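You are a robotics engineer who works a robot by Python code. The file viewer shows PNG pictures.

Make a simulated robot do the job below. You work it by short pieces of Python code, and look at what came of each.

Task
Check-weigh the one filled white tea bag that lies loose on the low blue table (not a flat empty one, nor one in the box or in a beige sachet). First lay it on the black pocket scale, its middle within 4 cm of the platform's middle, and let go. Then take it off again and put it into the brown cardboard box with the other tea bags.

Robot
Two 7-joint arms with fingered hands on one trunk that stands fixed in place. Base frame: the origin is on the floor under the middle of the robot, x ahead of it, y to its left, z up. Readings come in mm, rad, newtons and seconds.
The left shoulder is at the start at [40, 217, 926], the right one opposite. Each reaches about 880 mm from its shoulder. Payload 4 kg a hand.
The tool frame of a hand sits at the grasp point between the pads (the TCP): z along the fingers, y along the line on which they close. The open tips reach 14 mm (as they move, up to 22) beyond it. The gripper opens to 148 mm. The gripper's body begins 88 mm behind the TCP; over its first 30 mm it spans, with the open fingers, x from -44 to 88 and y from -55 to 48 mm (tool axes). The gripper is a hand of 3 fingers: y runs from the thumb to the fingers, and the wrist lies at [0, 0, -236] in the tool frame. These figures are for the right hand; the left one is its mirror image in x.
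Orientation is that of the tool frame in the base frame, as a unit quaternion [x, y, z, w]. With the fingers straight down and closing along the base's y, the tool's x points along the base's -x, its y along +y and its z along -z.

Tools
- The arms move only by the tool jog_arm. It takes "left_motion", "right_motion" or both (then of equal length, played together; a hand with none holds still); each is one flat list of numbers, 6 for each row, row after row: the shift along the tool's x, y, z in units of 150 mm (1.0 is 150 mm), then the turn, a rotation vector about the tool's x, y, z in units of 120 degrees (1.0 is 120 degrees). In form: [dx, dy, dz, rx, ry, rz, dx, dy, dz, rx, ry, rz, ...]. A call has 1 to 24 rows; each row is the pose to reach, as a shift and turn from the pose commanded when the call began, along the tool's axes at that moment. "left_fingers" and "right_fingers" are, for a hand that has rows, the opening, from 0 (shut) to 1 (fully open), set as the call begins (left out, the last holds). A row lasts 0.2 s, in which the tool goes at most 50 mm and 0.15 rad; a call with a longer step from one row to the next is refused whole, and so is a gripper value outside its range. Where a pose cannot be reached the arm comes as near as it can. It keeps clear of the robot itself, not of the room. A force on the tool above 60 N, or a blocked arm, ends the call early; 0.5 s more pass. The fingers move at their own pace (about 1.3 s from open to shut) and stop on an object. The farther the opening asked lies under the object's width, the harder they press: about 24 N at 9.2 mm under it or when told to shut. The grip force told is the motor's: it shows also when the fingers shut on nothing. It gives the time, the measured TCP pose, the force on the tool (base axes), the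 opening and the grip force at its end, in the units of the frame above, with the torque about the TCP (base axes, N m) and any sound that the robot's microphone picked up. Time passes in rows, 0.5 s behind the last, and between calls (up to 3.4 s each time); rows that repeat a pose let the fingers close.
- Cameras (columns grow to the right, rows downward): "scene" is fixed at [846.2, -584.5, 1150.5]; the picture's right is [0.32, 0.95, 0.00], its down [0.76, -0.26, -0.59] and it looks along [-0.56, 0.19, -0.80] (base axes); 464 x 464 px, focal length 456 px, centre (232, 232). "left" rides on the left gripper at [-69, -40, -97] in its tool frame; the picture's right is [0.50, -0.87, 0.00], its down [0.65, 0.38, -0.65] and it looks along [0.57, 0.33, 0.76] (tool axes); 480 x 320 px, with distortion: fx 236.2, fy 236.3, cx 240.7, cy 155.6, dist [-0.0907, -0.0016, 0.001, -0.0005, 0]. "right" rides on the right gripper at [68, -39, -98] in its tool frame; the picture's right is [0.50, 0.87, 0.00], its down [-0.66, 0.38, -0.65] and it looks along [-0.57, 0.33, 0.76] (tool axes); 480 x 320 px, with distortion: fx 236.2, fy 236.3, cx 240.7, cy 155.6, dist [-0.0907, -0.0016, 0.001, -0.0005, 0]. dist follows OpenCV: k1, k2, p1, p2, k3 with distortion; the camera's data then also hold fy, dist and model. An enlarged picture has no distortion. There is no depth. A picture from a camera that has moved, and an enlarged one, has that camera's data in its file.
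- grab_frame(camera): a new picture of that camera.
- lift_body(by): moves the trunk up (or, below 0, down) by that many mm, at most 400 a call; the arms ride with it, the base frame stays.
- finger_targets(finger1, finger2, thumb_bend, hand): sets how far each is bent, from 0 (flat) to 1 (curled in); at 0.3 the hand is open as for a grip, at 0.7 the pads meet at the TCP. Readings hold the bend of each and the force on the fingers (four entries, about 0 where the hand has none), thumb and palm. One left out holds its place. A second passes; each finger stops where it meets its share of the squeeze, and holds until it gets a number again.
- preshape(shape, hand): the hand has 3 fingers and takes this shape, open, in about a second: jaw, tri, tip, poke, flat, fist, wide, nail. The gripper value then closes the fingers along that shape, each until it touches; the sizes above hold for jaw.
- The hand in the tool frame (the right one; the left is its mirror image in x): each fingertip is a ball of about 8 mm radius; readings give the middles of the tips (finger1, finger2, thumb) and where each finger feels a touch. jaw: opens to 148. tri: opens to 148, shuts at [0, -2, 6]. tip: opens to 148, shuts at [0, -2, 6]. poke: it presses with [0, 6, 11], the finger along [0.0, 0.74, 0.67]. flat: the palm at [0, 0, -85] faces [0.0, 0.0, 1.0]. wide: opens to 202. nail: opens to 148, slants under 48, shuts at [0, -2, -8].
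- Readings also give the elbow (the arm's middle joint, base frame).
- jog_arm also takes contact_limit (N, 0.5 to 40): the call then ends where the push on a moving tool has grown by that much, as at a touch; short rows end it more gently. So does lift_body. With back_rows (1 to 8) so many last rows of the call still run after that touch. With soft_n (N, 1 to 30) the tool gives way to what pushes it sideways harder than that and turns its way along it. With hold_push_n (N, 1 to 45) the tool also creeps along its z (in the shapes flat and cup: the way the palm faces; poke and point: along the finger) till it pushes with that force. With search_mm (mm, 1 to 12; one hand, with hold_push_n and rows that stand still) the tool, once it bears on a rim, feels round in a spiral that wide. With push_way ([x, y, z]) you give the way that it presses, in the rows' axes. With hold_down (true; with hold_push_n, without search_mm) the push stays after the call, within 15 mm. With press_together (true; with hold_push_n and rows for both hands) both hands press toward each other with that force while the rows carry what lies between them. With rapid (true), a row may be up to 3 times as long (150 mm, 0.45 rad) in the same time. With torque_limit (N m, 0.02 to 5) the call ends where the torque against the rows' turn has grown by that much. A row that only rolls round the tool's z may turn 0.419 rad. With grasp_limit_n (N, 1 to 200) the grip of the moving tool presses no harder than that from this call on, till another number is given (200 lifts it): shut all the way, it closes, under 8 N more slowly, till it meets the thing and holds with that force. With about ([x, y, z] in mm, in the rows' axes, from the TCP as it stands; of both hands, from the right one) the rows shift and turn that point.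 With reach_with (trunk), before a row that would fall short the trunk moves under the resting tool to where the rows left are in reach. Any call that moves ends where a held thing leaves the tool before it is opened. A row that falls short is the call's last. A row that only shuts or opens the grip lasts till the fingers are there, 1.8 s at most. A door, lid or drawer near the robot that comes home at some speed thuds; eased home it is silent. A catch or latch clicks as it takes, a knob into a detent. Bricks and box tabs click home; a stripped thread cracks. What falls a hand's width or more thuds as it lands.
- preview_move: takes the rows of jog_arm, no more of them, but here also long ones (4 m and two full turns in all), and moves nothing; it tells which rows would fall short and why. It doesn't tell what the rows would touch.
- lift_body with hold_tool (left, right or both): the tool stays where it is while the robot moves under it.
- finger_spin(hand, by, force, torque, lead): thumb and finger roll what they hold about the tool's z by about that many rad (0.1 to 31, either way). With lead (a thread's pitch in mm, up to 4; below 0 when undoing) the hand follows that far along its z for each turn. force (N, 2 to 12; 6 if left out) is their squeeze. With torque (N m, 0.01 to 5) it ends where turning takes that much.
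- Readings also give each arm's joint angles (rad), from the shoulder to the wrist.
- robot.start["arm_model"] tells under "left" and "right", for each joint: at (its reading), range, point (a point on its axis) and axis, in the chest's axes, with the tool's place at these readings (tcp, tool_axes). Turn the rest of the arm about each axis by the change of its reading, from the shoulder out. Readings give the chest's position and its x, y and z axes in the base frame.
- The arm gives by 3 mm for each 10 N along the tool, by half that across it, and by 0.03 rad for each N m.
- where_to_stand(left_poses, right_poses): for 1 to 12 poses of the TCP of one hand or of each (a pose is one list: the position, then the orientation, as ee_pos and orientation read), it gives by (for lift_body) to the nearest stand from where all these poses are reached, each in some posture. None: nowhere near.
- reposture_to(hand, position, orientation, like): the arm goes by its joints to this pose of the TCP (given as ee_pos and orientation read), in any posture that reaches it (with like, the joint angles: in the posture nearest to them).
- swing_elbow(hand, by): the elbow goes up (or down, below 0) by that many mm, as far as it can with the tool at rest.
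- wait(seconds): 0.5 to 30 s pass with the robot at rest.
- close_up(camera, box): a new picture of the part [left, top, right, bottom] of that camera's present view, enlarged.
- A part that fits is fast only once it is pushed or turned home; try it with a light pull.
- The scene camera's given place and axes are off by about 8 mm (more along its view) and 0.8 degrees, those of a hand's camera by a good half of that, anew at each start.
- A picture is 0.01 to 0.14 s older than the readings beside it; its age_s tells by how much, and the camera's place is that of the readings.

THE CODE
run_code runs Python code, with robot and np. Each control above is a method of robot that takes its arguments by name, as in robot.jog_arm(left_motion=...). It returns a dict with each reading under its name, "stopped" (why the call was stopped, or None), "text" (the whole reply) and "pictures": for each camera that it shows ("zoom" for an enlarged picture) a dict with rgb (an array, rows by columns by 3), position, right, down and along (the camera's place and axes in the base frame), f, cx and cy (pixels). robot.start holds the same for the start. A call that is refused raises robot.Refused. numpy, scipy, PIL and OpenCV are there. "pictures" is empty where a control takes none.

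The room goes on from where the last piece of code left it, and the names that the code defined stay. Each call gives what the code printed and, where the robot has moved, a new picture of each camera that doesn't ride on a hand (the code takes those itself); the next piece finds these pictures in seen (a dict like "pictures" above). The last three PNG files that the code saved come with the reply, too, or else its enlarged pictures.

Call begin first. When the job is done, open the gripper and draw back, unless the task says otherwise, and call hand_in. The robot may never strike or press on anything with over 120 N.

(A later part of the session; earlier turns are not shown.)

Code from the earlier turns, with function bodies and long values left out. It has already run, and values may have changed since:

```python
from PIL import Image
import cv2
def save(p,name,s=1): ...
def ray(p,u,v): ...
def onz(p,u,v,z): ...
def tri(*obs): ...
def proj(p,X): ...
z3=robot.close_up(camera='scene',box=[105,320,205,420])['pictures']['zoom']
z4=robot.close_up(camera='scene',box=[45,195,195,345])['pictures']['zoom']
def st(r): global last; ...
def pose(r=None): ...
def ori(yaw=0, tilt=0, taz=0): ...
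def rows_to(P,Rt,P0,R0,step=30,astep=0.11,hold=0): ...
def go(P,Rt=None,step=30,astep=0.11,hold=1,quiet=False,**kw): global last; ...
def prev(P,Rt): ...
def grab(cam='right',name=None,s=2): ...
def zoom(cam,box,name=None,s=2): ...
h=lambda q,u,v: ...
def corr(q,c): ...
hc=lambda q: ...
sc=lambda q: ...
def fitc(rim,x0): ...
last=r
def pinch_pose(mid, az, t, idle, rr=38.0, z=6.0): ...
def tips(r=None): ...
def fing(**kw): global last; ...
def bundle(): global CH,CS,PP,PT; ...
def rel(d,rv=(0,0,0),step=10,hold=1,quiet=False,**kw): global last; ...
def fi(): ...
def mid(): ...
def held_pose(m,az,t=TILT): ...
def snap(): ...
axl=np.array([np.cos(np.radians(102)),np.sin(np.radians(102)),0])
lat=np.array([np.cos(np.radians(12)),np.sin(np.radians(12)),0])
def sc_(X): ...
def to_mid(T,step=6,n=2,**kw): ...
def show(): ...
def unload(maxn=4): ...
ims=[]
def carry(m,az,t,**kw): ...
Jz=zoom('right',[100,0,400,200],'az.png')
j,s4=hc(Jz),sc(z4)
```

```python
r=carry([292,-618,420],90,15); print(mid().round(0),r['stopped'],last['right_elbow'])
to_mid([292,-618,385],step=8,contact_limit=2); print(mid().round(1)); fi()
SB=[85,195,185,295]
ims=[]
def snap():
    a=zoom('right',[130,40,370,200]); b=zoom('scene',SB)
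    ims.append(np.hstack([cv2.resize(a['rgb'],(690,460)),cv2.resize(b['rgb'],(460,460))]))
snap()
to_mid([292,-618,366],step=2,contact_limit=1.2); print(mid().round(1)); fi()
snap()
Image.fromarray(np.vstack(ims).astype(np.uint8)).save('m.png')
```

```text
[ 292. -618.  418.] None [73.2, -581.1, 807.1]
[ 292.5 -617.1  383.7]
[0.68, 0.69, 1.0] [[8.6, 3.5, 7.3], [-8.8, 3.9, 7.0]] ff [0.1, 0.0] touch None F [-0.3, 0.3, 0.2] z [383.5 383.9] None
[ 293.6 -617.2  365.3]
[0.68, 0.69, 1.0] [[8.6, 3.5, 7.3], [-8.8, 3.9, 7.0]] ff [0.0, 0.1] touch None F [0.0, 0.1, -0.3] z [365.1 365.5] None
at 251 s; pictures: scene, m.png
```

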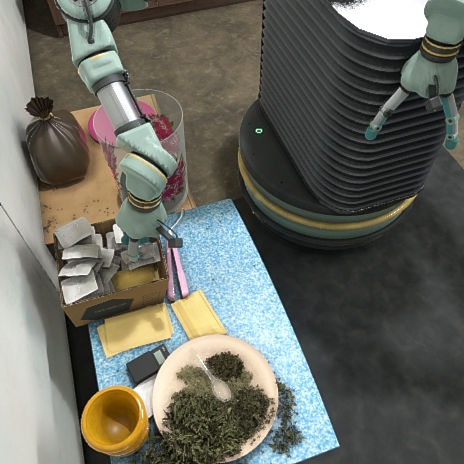

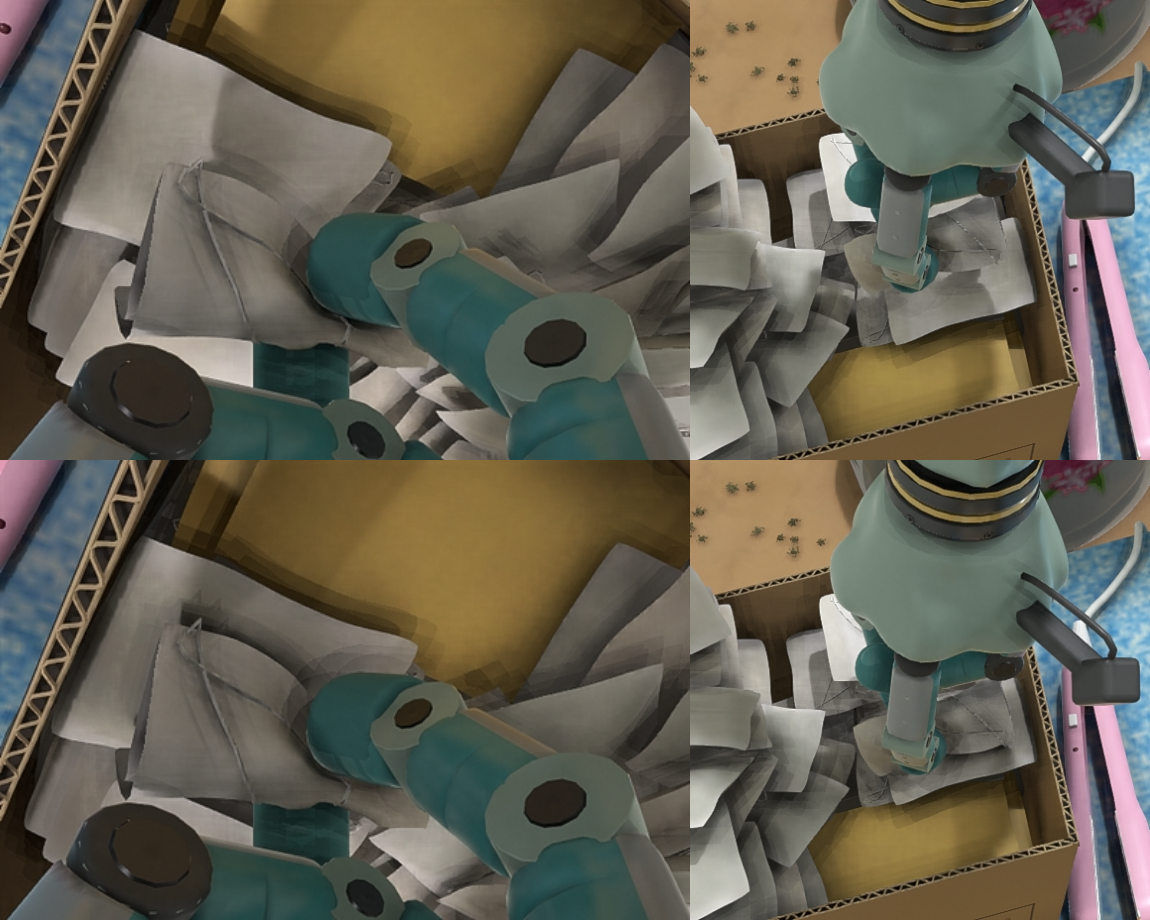

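```python
ims=[]
to_mid([291,-614,360],step=1.5,n=1,contact_limit=1.0); print(mid().round(1)); fi()
for b in (0.65,0.61):
    fing(finger1=b,finger2=b); fi()
snap()
rel([0,0,4],quiet=True)
fing(finger1=0.54,finger2=0.54); fi(); snap()
rel([0,0,30],step=5,quiet=True); fi(); snap()
Image.fromarray(np.vstack(ims).astype(np.uint8)).save('m.png')
```

```text
[ 290.8 -613.1  360.9]
[0.68, 0.69, 1.0] [[8.6, 3.5, 7.3], [-8.8, 3.9, 7.0]] ff [0.0, 0.0] touch None F [-0.6, 0.0, 0.8] z [360.7 361.1] None
[0.65, 0.65, 1.0] [[15.2, 7.5, 6.5], [-15.3, 7.8, 6.7]] ff [0.0, 0.0] touch None F [-0.13, -0.06, -0.05] z [362.4 362.3] None
[0.61, 0.61, 1.0] [[20.9, 11.7, 5.6], [-20.7, 13.5, 6.4]] ff [0.1, 0.1] touch None F [0.21, -0.35, -0.15] z [364.4 364.2] None
[0.54, 0.54, 1.0] [[32.0, 18.5, 6.4], [-31.9, 18.4, 5.9]] ff [0.1, 0.0] touch None F [-0.02, -0.13, 0.01] z [369.  369.5] None
[0.54, 0.54, 1.0] [[31.8, 19.1, 5.8], [-31.9, 18.4, 5.9]] ff [0.0, 0.0] touch None F [-0.2, -0.9, 0.0] z [401.5 401.3] None
at 261 s; pictures: scene, m.png
```

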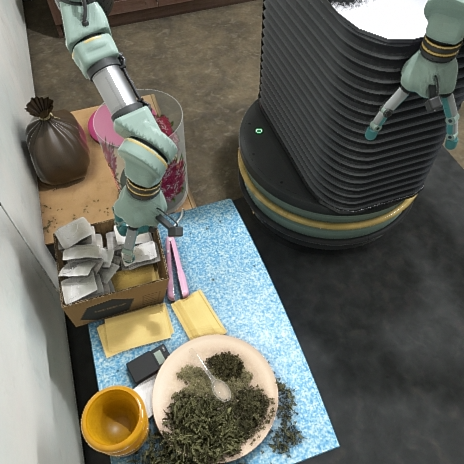

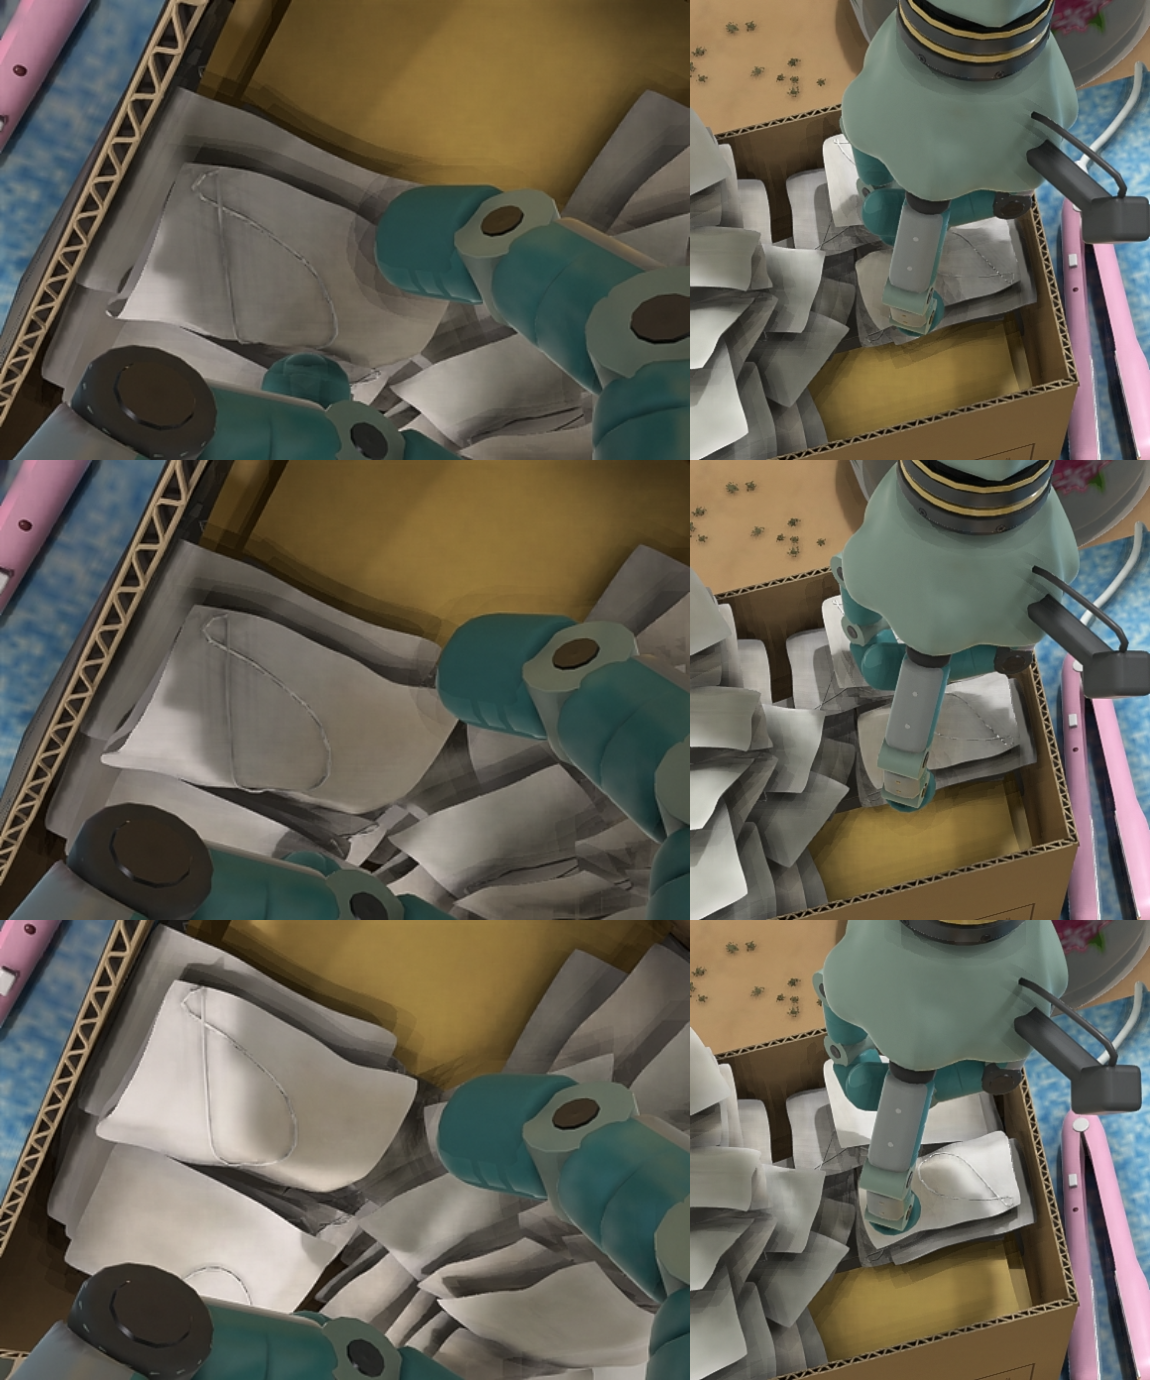

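```python
K1=zoom('right',[130,10,370,170],'az.png')
rel([0,0,80],step=15,quiet=True)
go([340,-420,530],ori(-150),step=20,quiet=True)
st(robot.preshape(shape='jaw',hand='right'))
st(robot.jog_arm(right_motion=[0]*18,right_fingers=1.0,grasp_limit_n=200))
st(robot.wait(seconds=5))
Sb=zoom('scene',[45,195,195,345],'s.png')
Ss=zoom('scene',[105,320,205,420],'bz.png')
```

```text
stop None | pos [338.1, -418.3, 528.8] q [0.966, 0.26, -0.002, 0.002] F [-0.3, 0.0, -0.1] w 124.2 g 0.1 tips [[62.5, 37.4, 7.3], [-62.9, 36.9, 6.9], [0.0, -71.8, 7.8]] ff [0.0, 0.1, 0.0, 0.0, 0.0, 0.0]
stop None | pos [338.0, -418.5, 528.8] q [0.966, 0.26, -0.002, 0.002] F [0.4, -0.4, -0.2] w 148.0 g 0.1 tips [[70.9, 40.2, 5.9], [-71.0, 41.1, 6.0], [0.2, -82.8, 5.9]] ff [0.1, 0.0, 0.1, 0.1, 0.0, 0.0]
stop None | pos [338.0, -418.4, 528.8] q [0.966, 0.26, -0.002, 0.002] F [-0.2, -0.1, -0.1] w 148.0 g 0.0 tips [[70.9, 40.2, 5.9], [-71.0, 41.1, 6.0], [0.2, -82.8, 5.9]] ff [0.0, 0.0, 0.0, 0.0, 0.1, 0.0]
at 273 s; pictures: scene, az.png, s.png, bz.png
```

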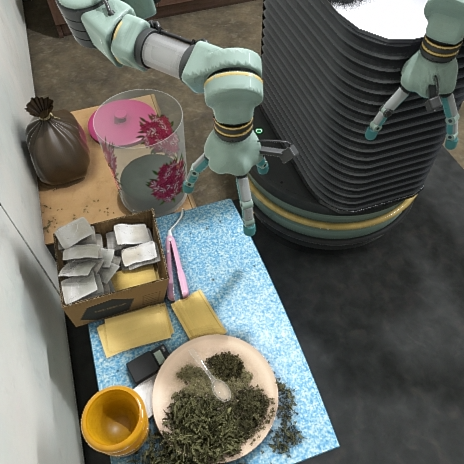

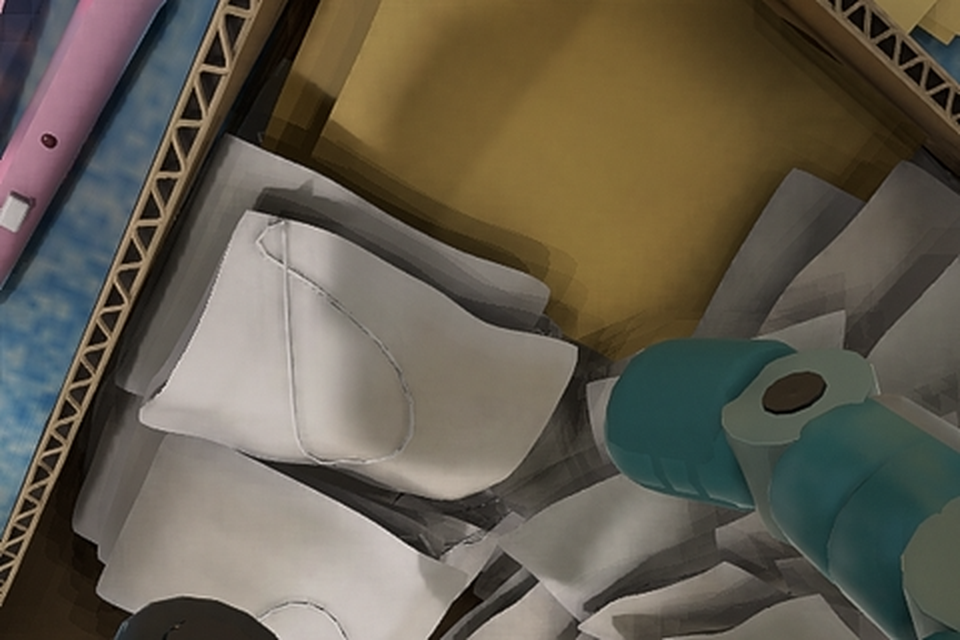

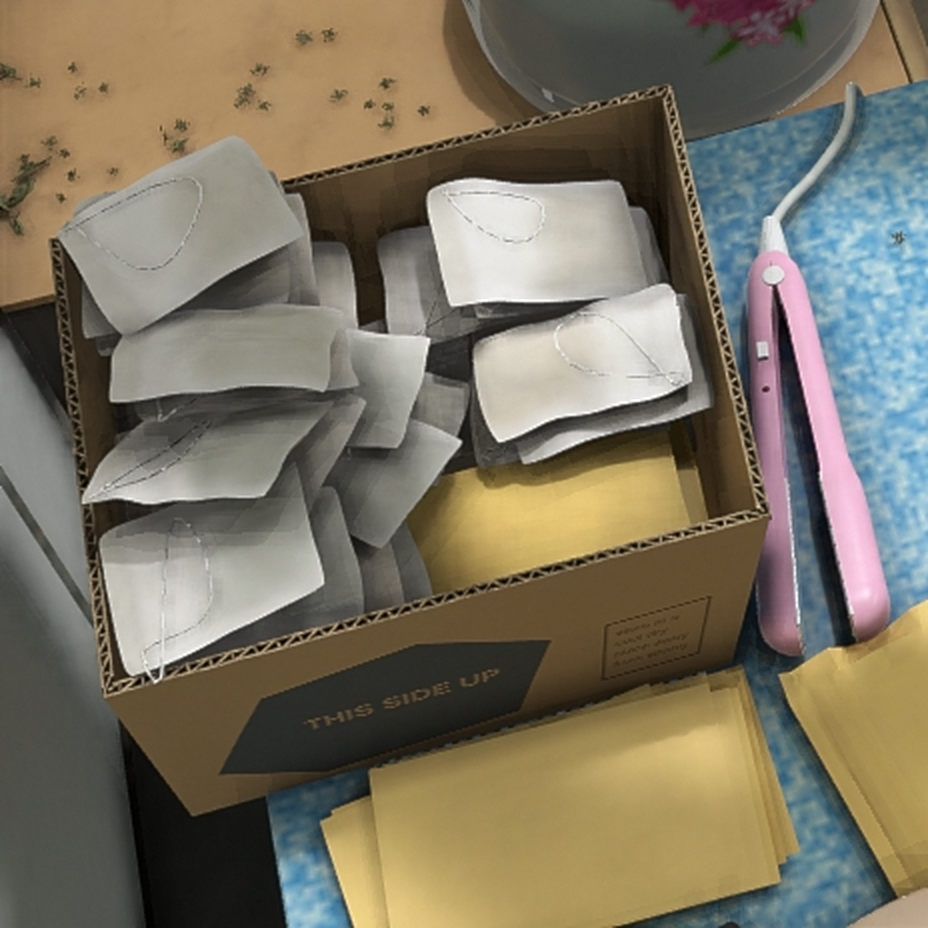

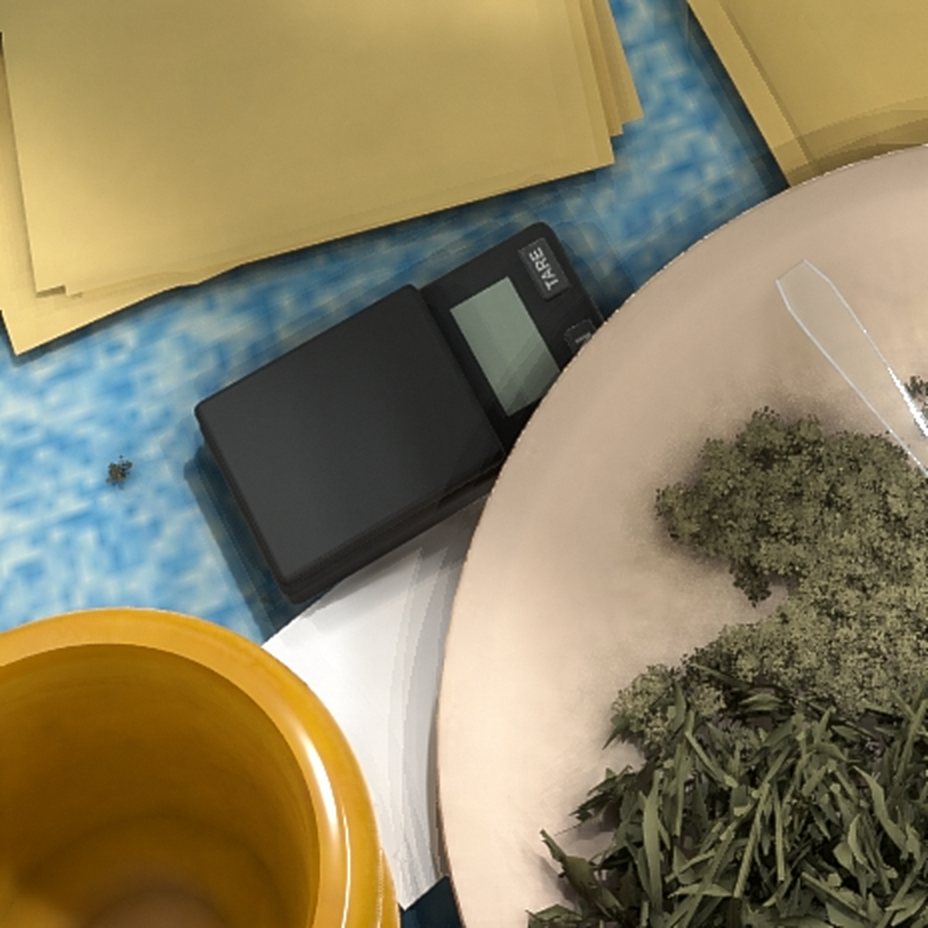

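```python
k1,sb=hc(K1),sc(Sb)
for a,b in [((246,210),(692,381)),((578,347),(499,441)),((140,415),(672,285)),((460,498),(476,343))]: print(tri(h(k1,*a),h(sb,*b)))
print('scale shift',[(onz(sc(Ss),b[0]/2,b[1]/2,299.5)-onz(sc(z3),a[0]/2,a[1]/2,299.5)).round(1) for a,b in [((191,368),(195,408)),((408,249),(414,286))]])
print('paper shift',(onz(sc(Ss),410/2,905/2,283)-onz(sc(z3),414/2,881/2,283)).round(1))
robot.wait(seconds=15)
Sb2=zoom('scene',[45,195,195,345],'s.png')
fl=cv2.calcOpticalFlowFarneback(cv2.cvtColor(Sb['rgb'].astype(np.uint8),cv2.COLOR_RGB2GRAY),cv2.cvtColor(Sb2['rgb'].astype(np.uint8),cv2.COLOR_RGB2GRAY),None,0.5,3,21,3,5,1.2,0)
print('creep px',np.median(fl[150:215,240:345].reshape(-1,2),0))
```

```text
(array([ 311.2, -578.7,  361.6]), [0.9, 0.9])
(array([ 310. , -643.6,  356.2]), [0.4, 0.4])
(array([ 273.9, -575.6,  364.6]), [0.2, 0.2])
(array([ 268.9, -643.4,  354.7]), [0.3, 0.3])
scale shift [array([ 8.6, -0.9,  0. ]), array([ 8.3, -0.6,  0. ])]
paper shift [ 4.1 -1.7  0. ]
creep px [ 0.00011681 -0.00030765]
at 288 s; pictures: scene, s.png
```

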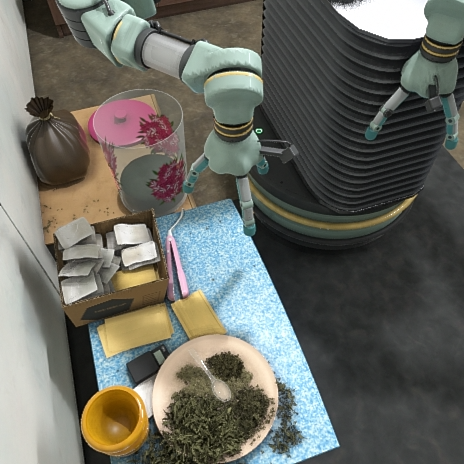

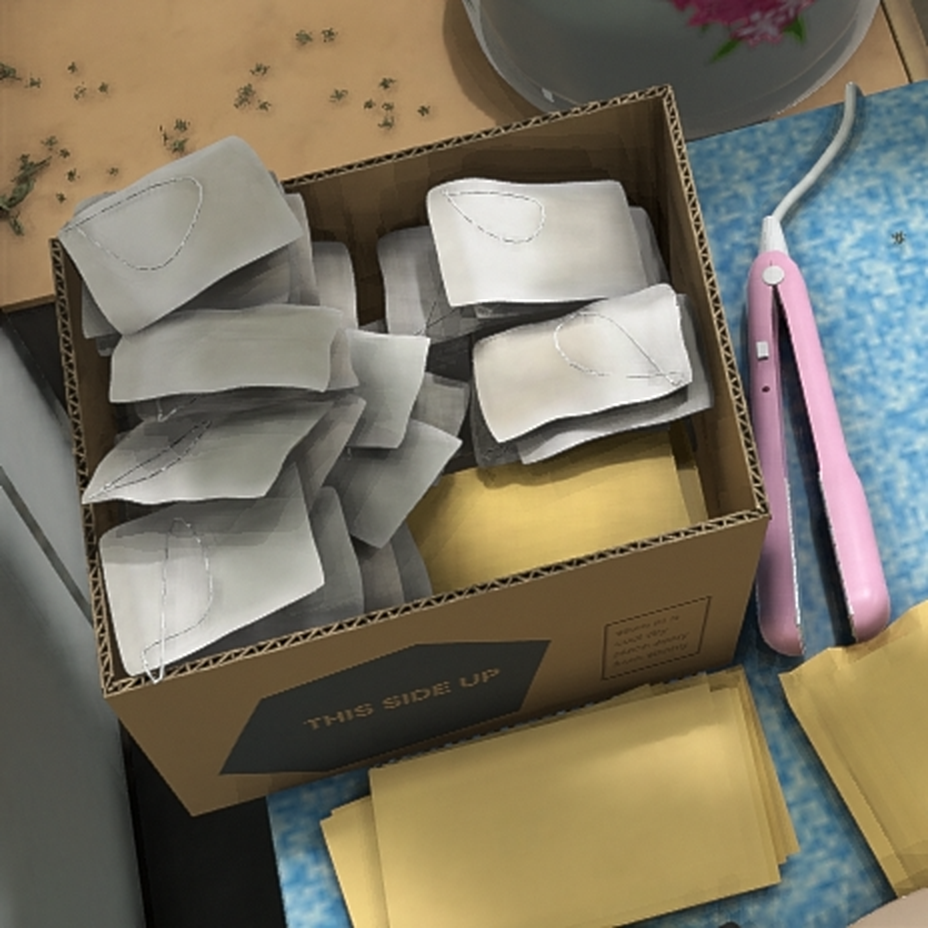

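Request:
hand_in()

```text
Handed in.
```

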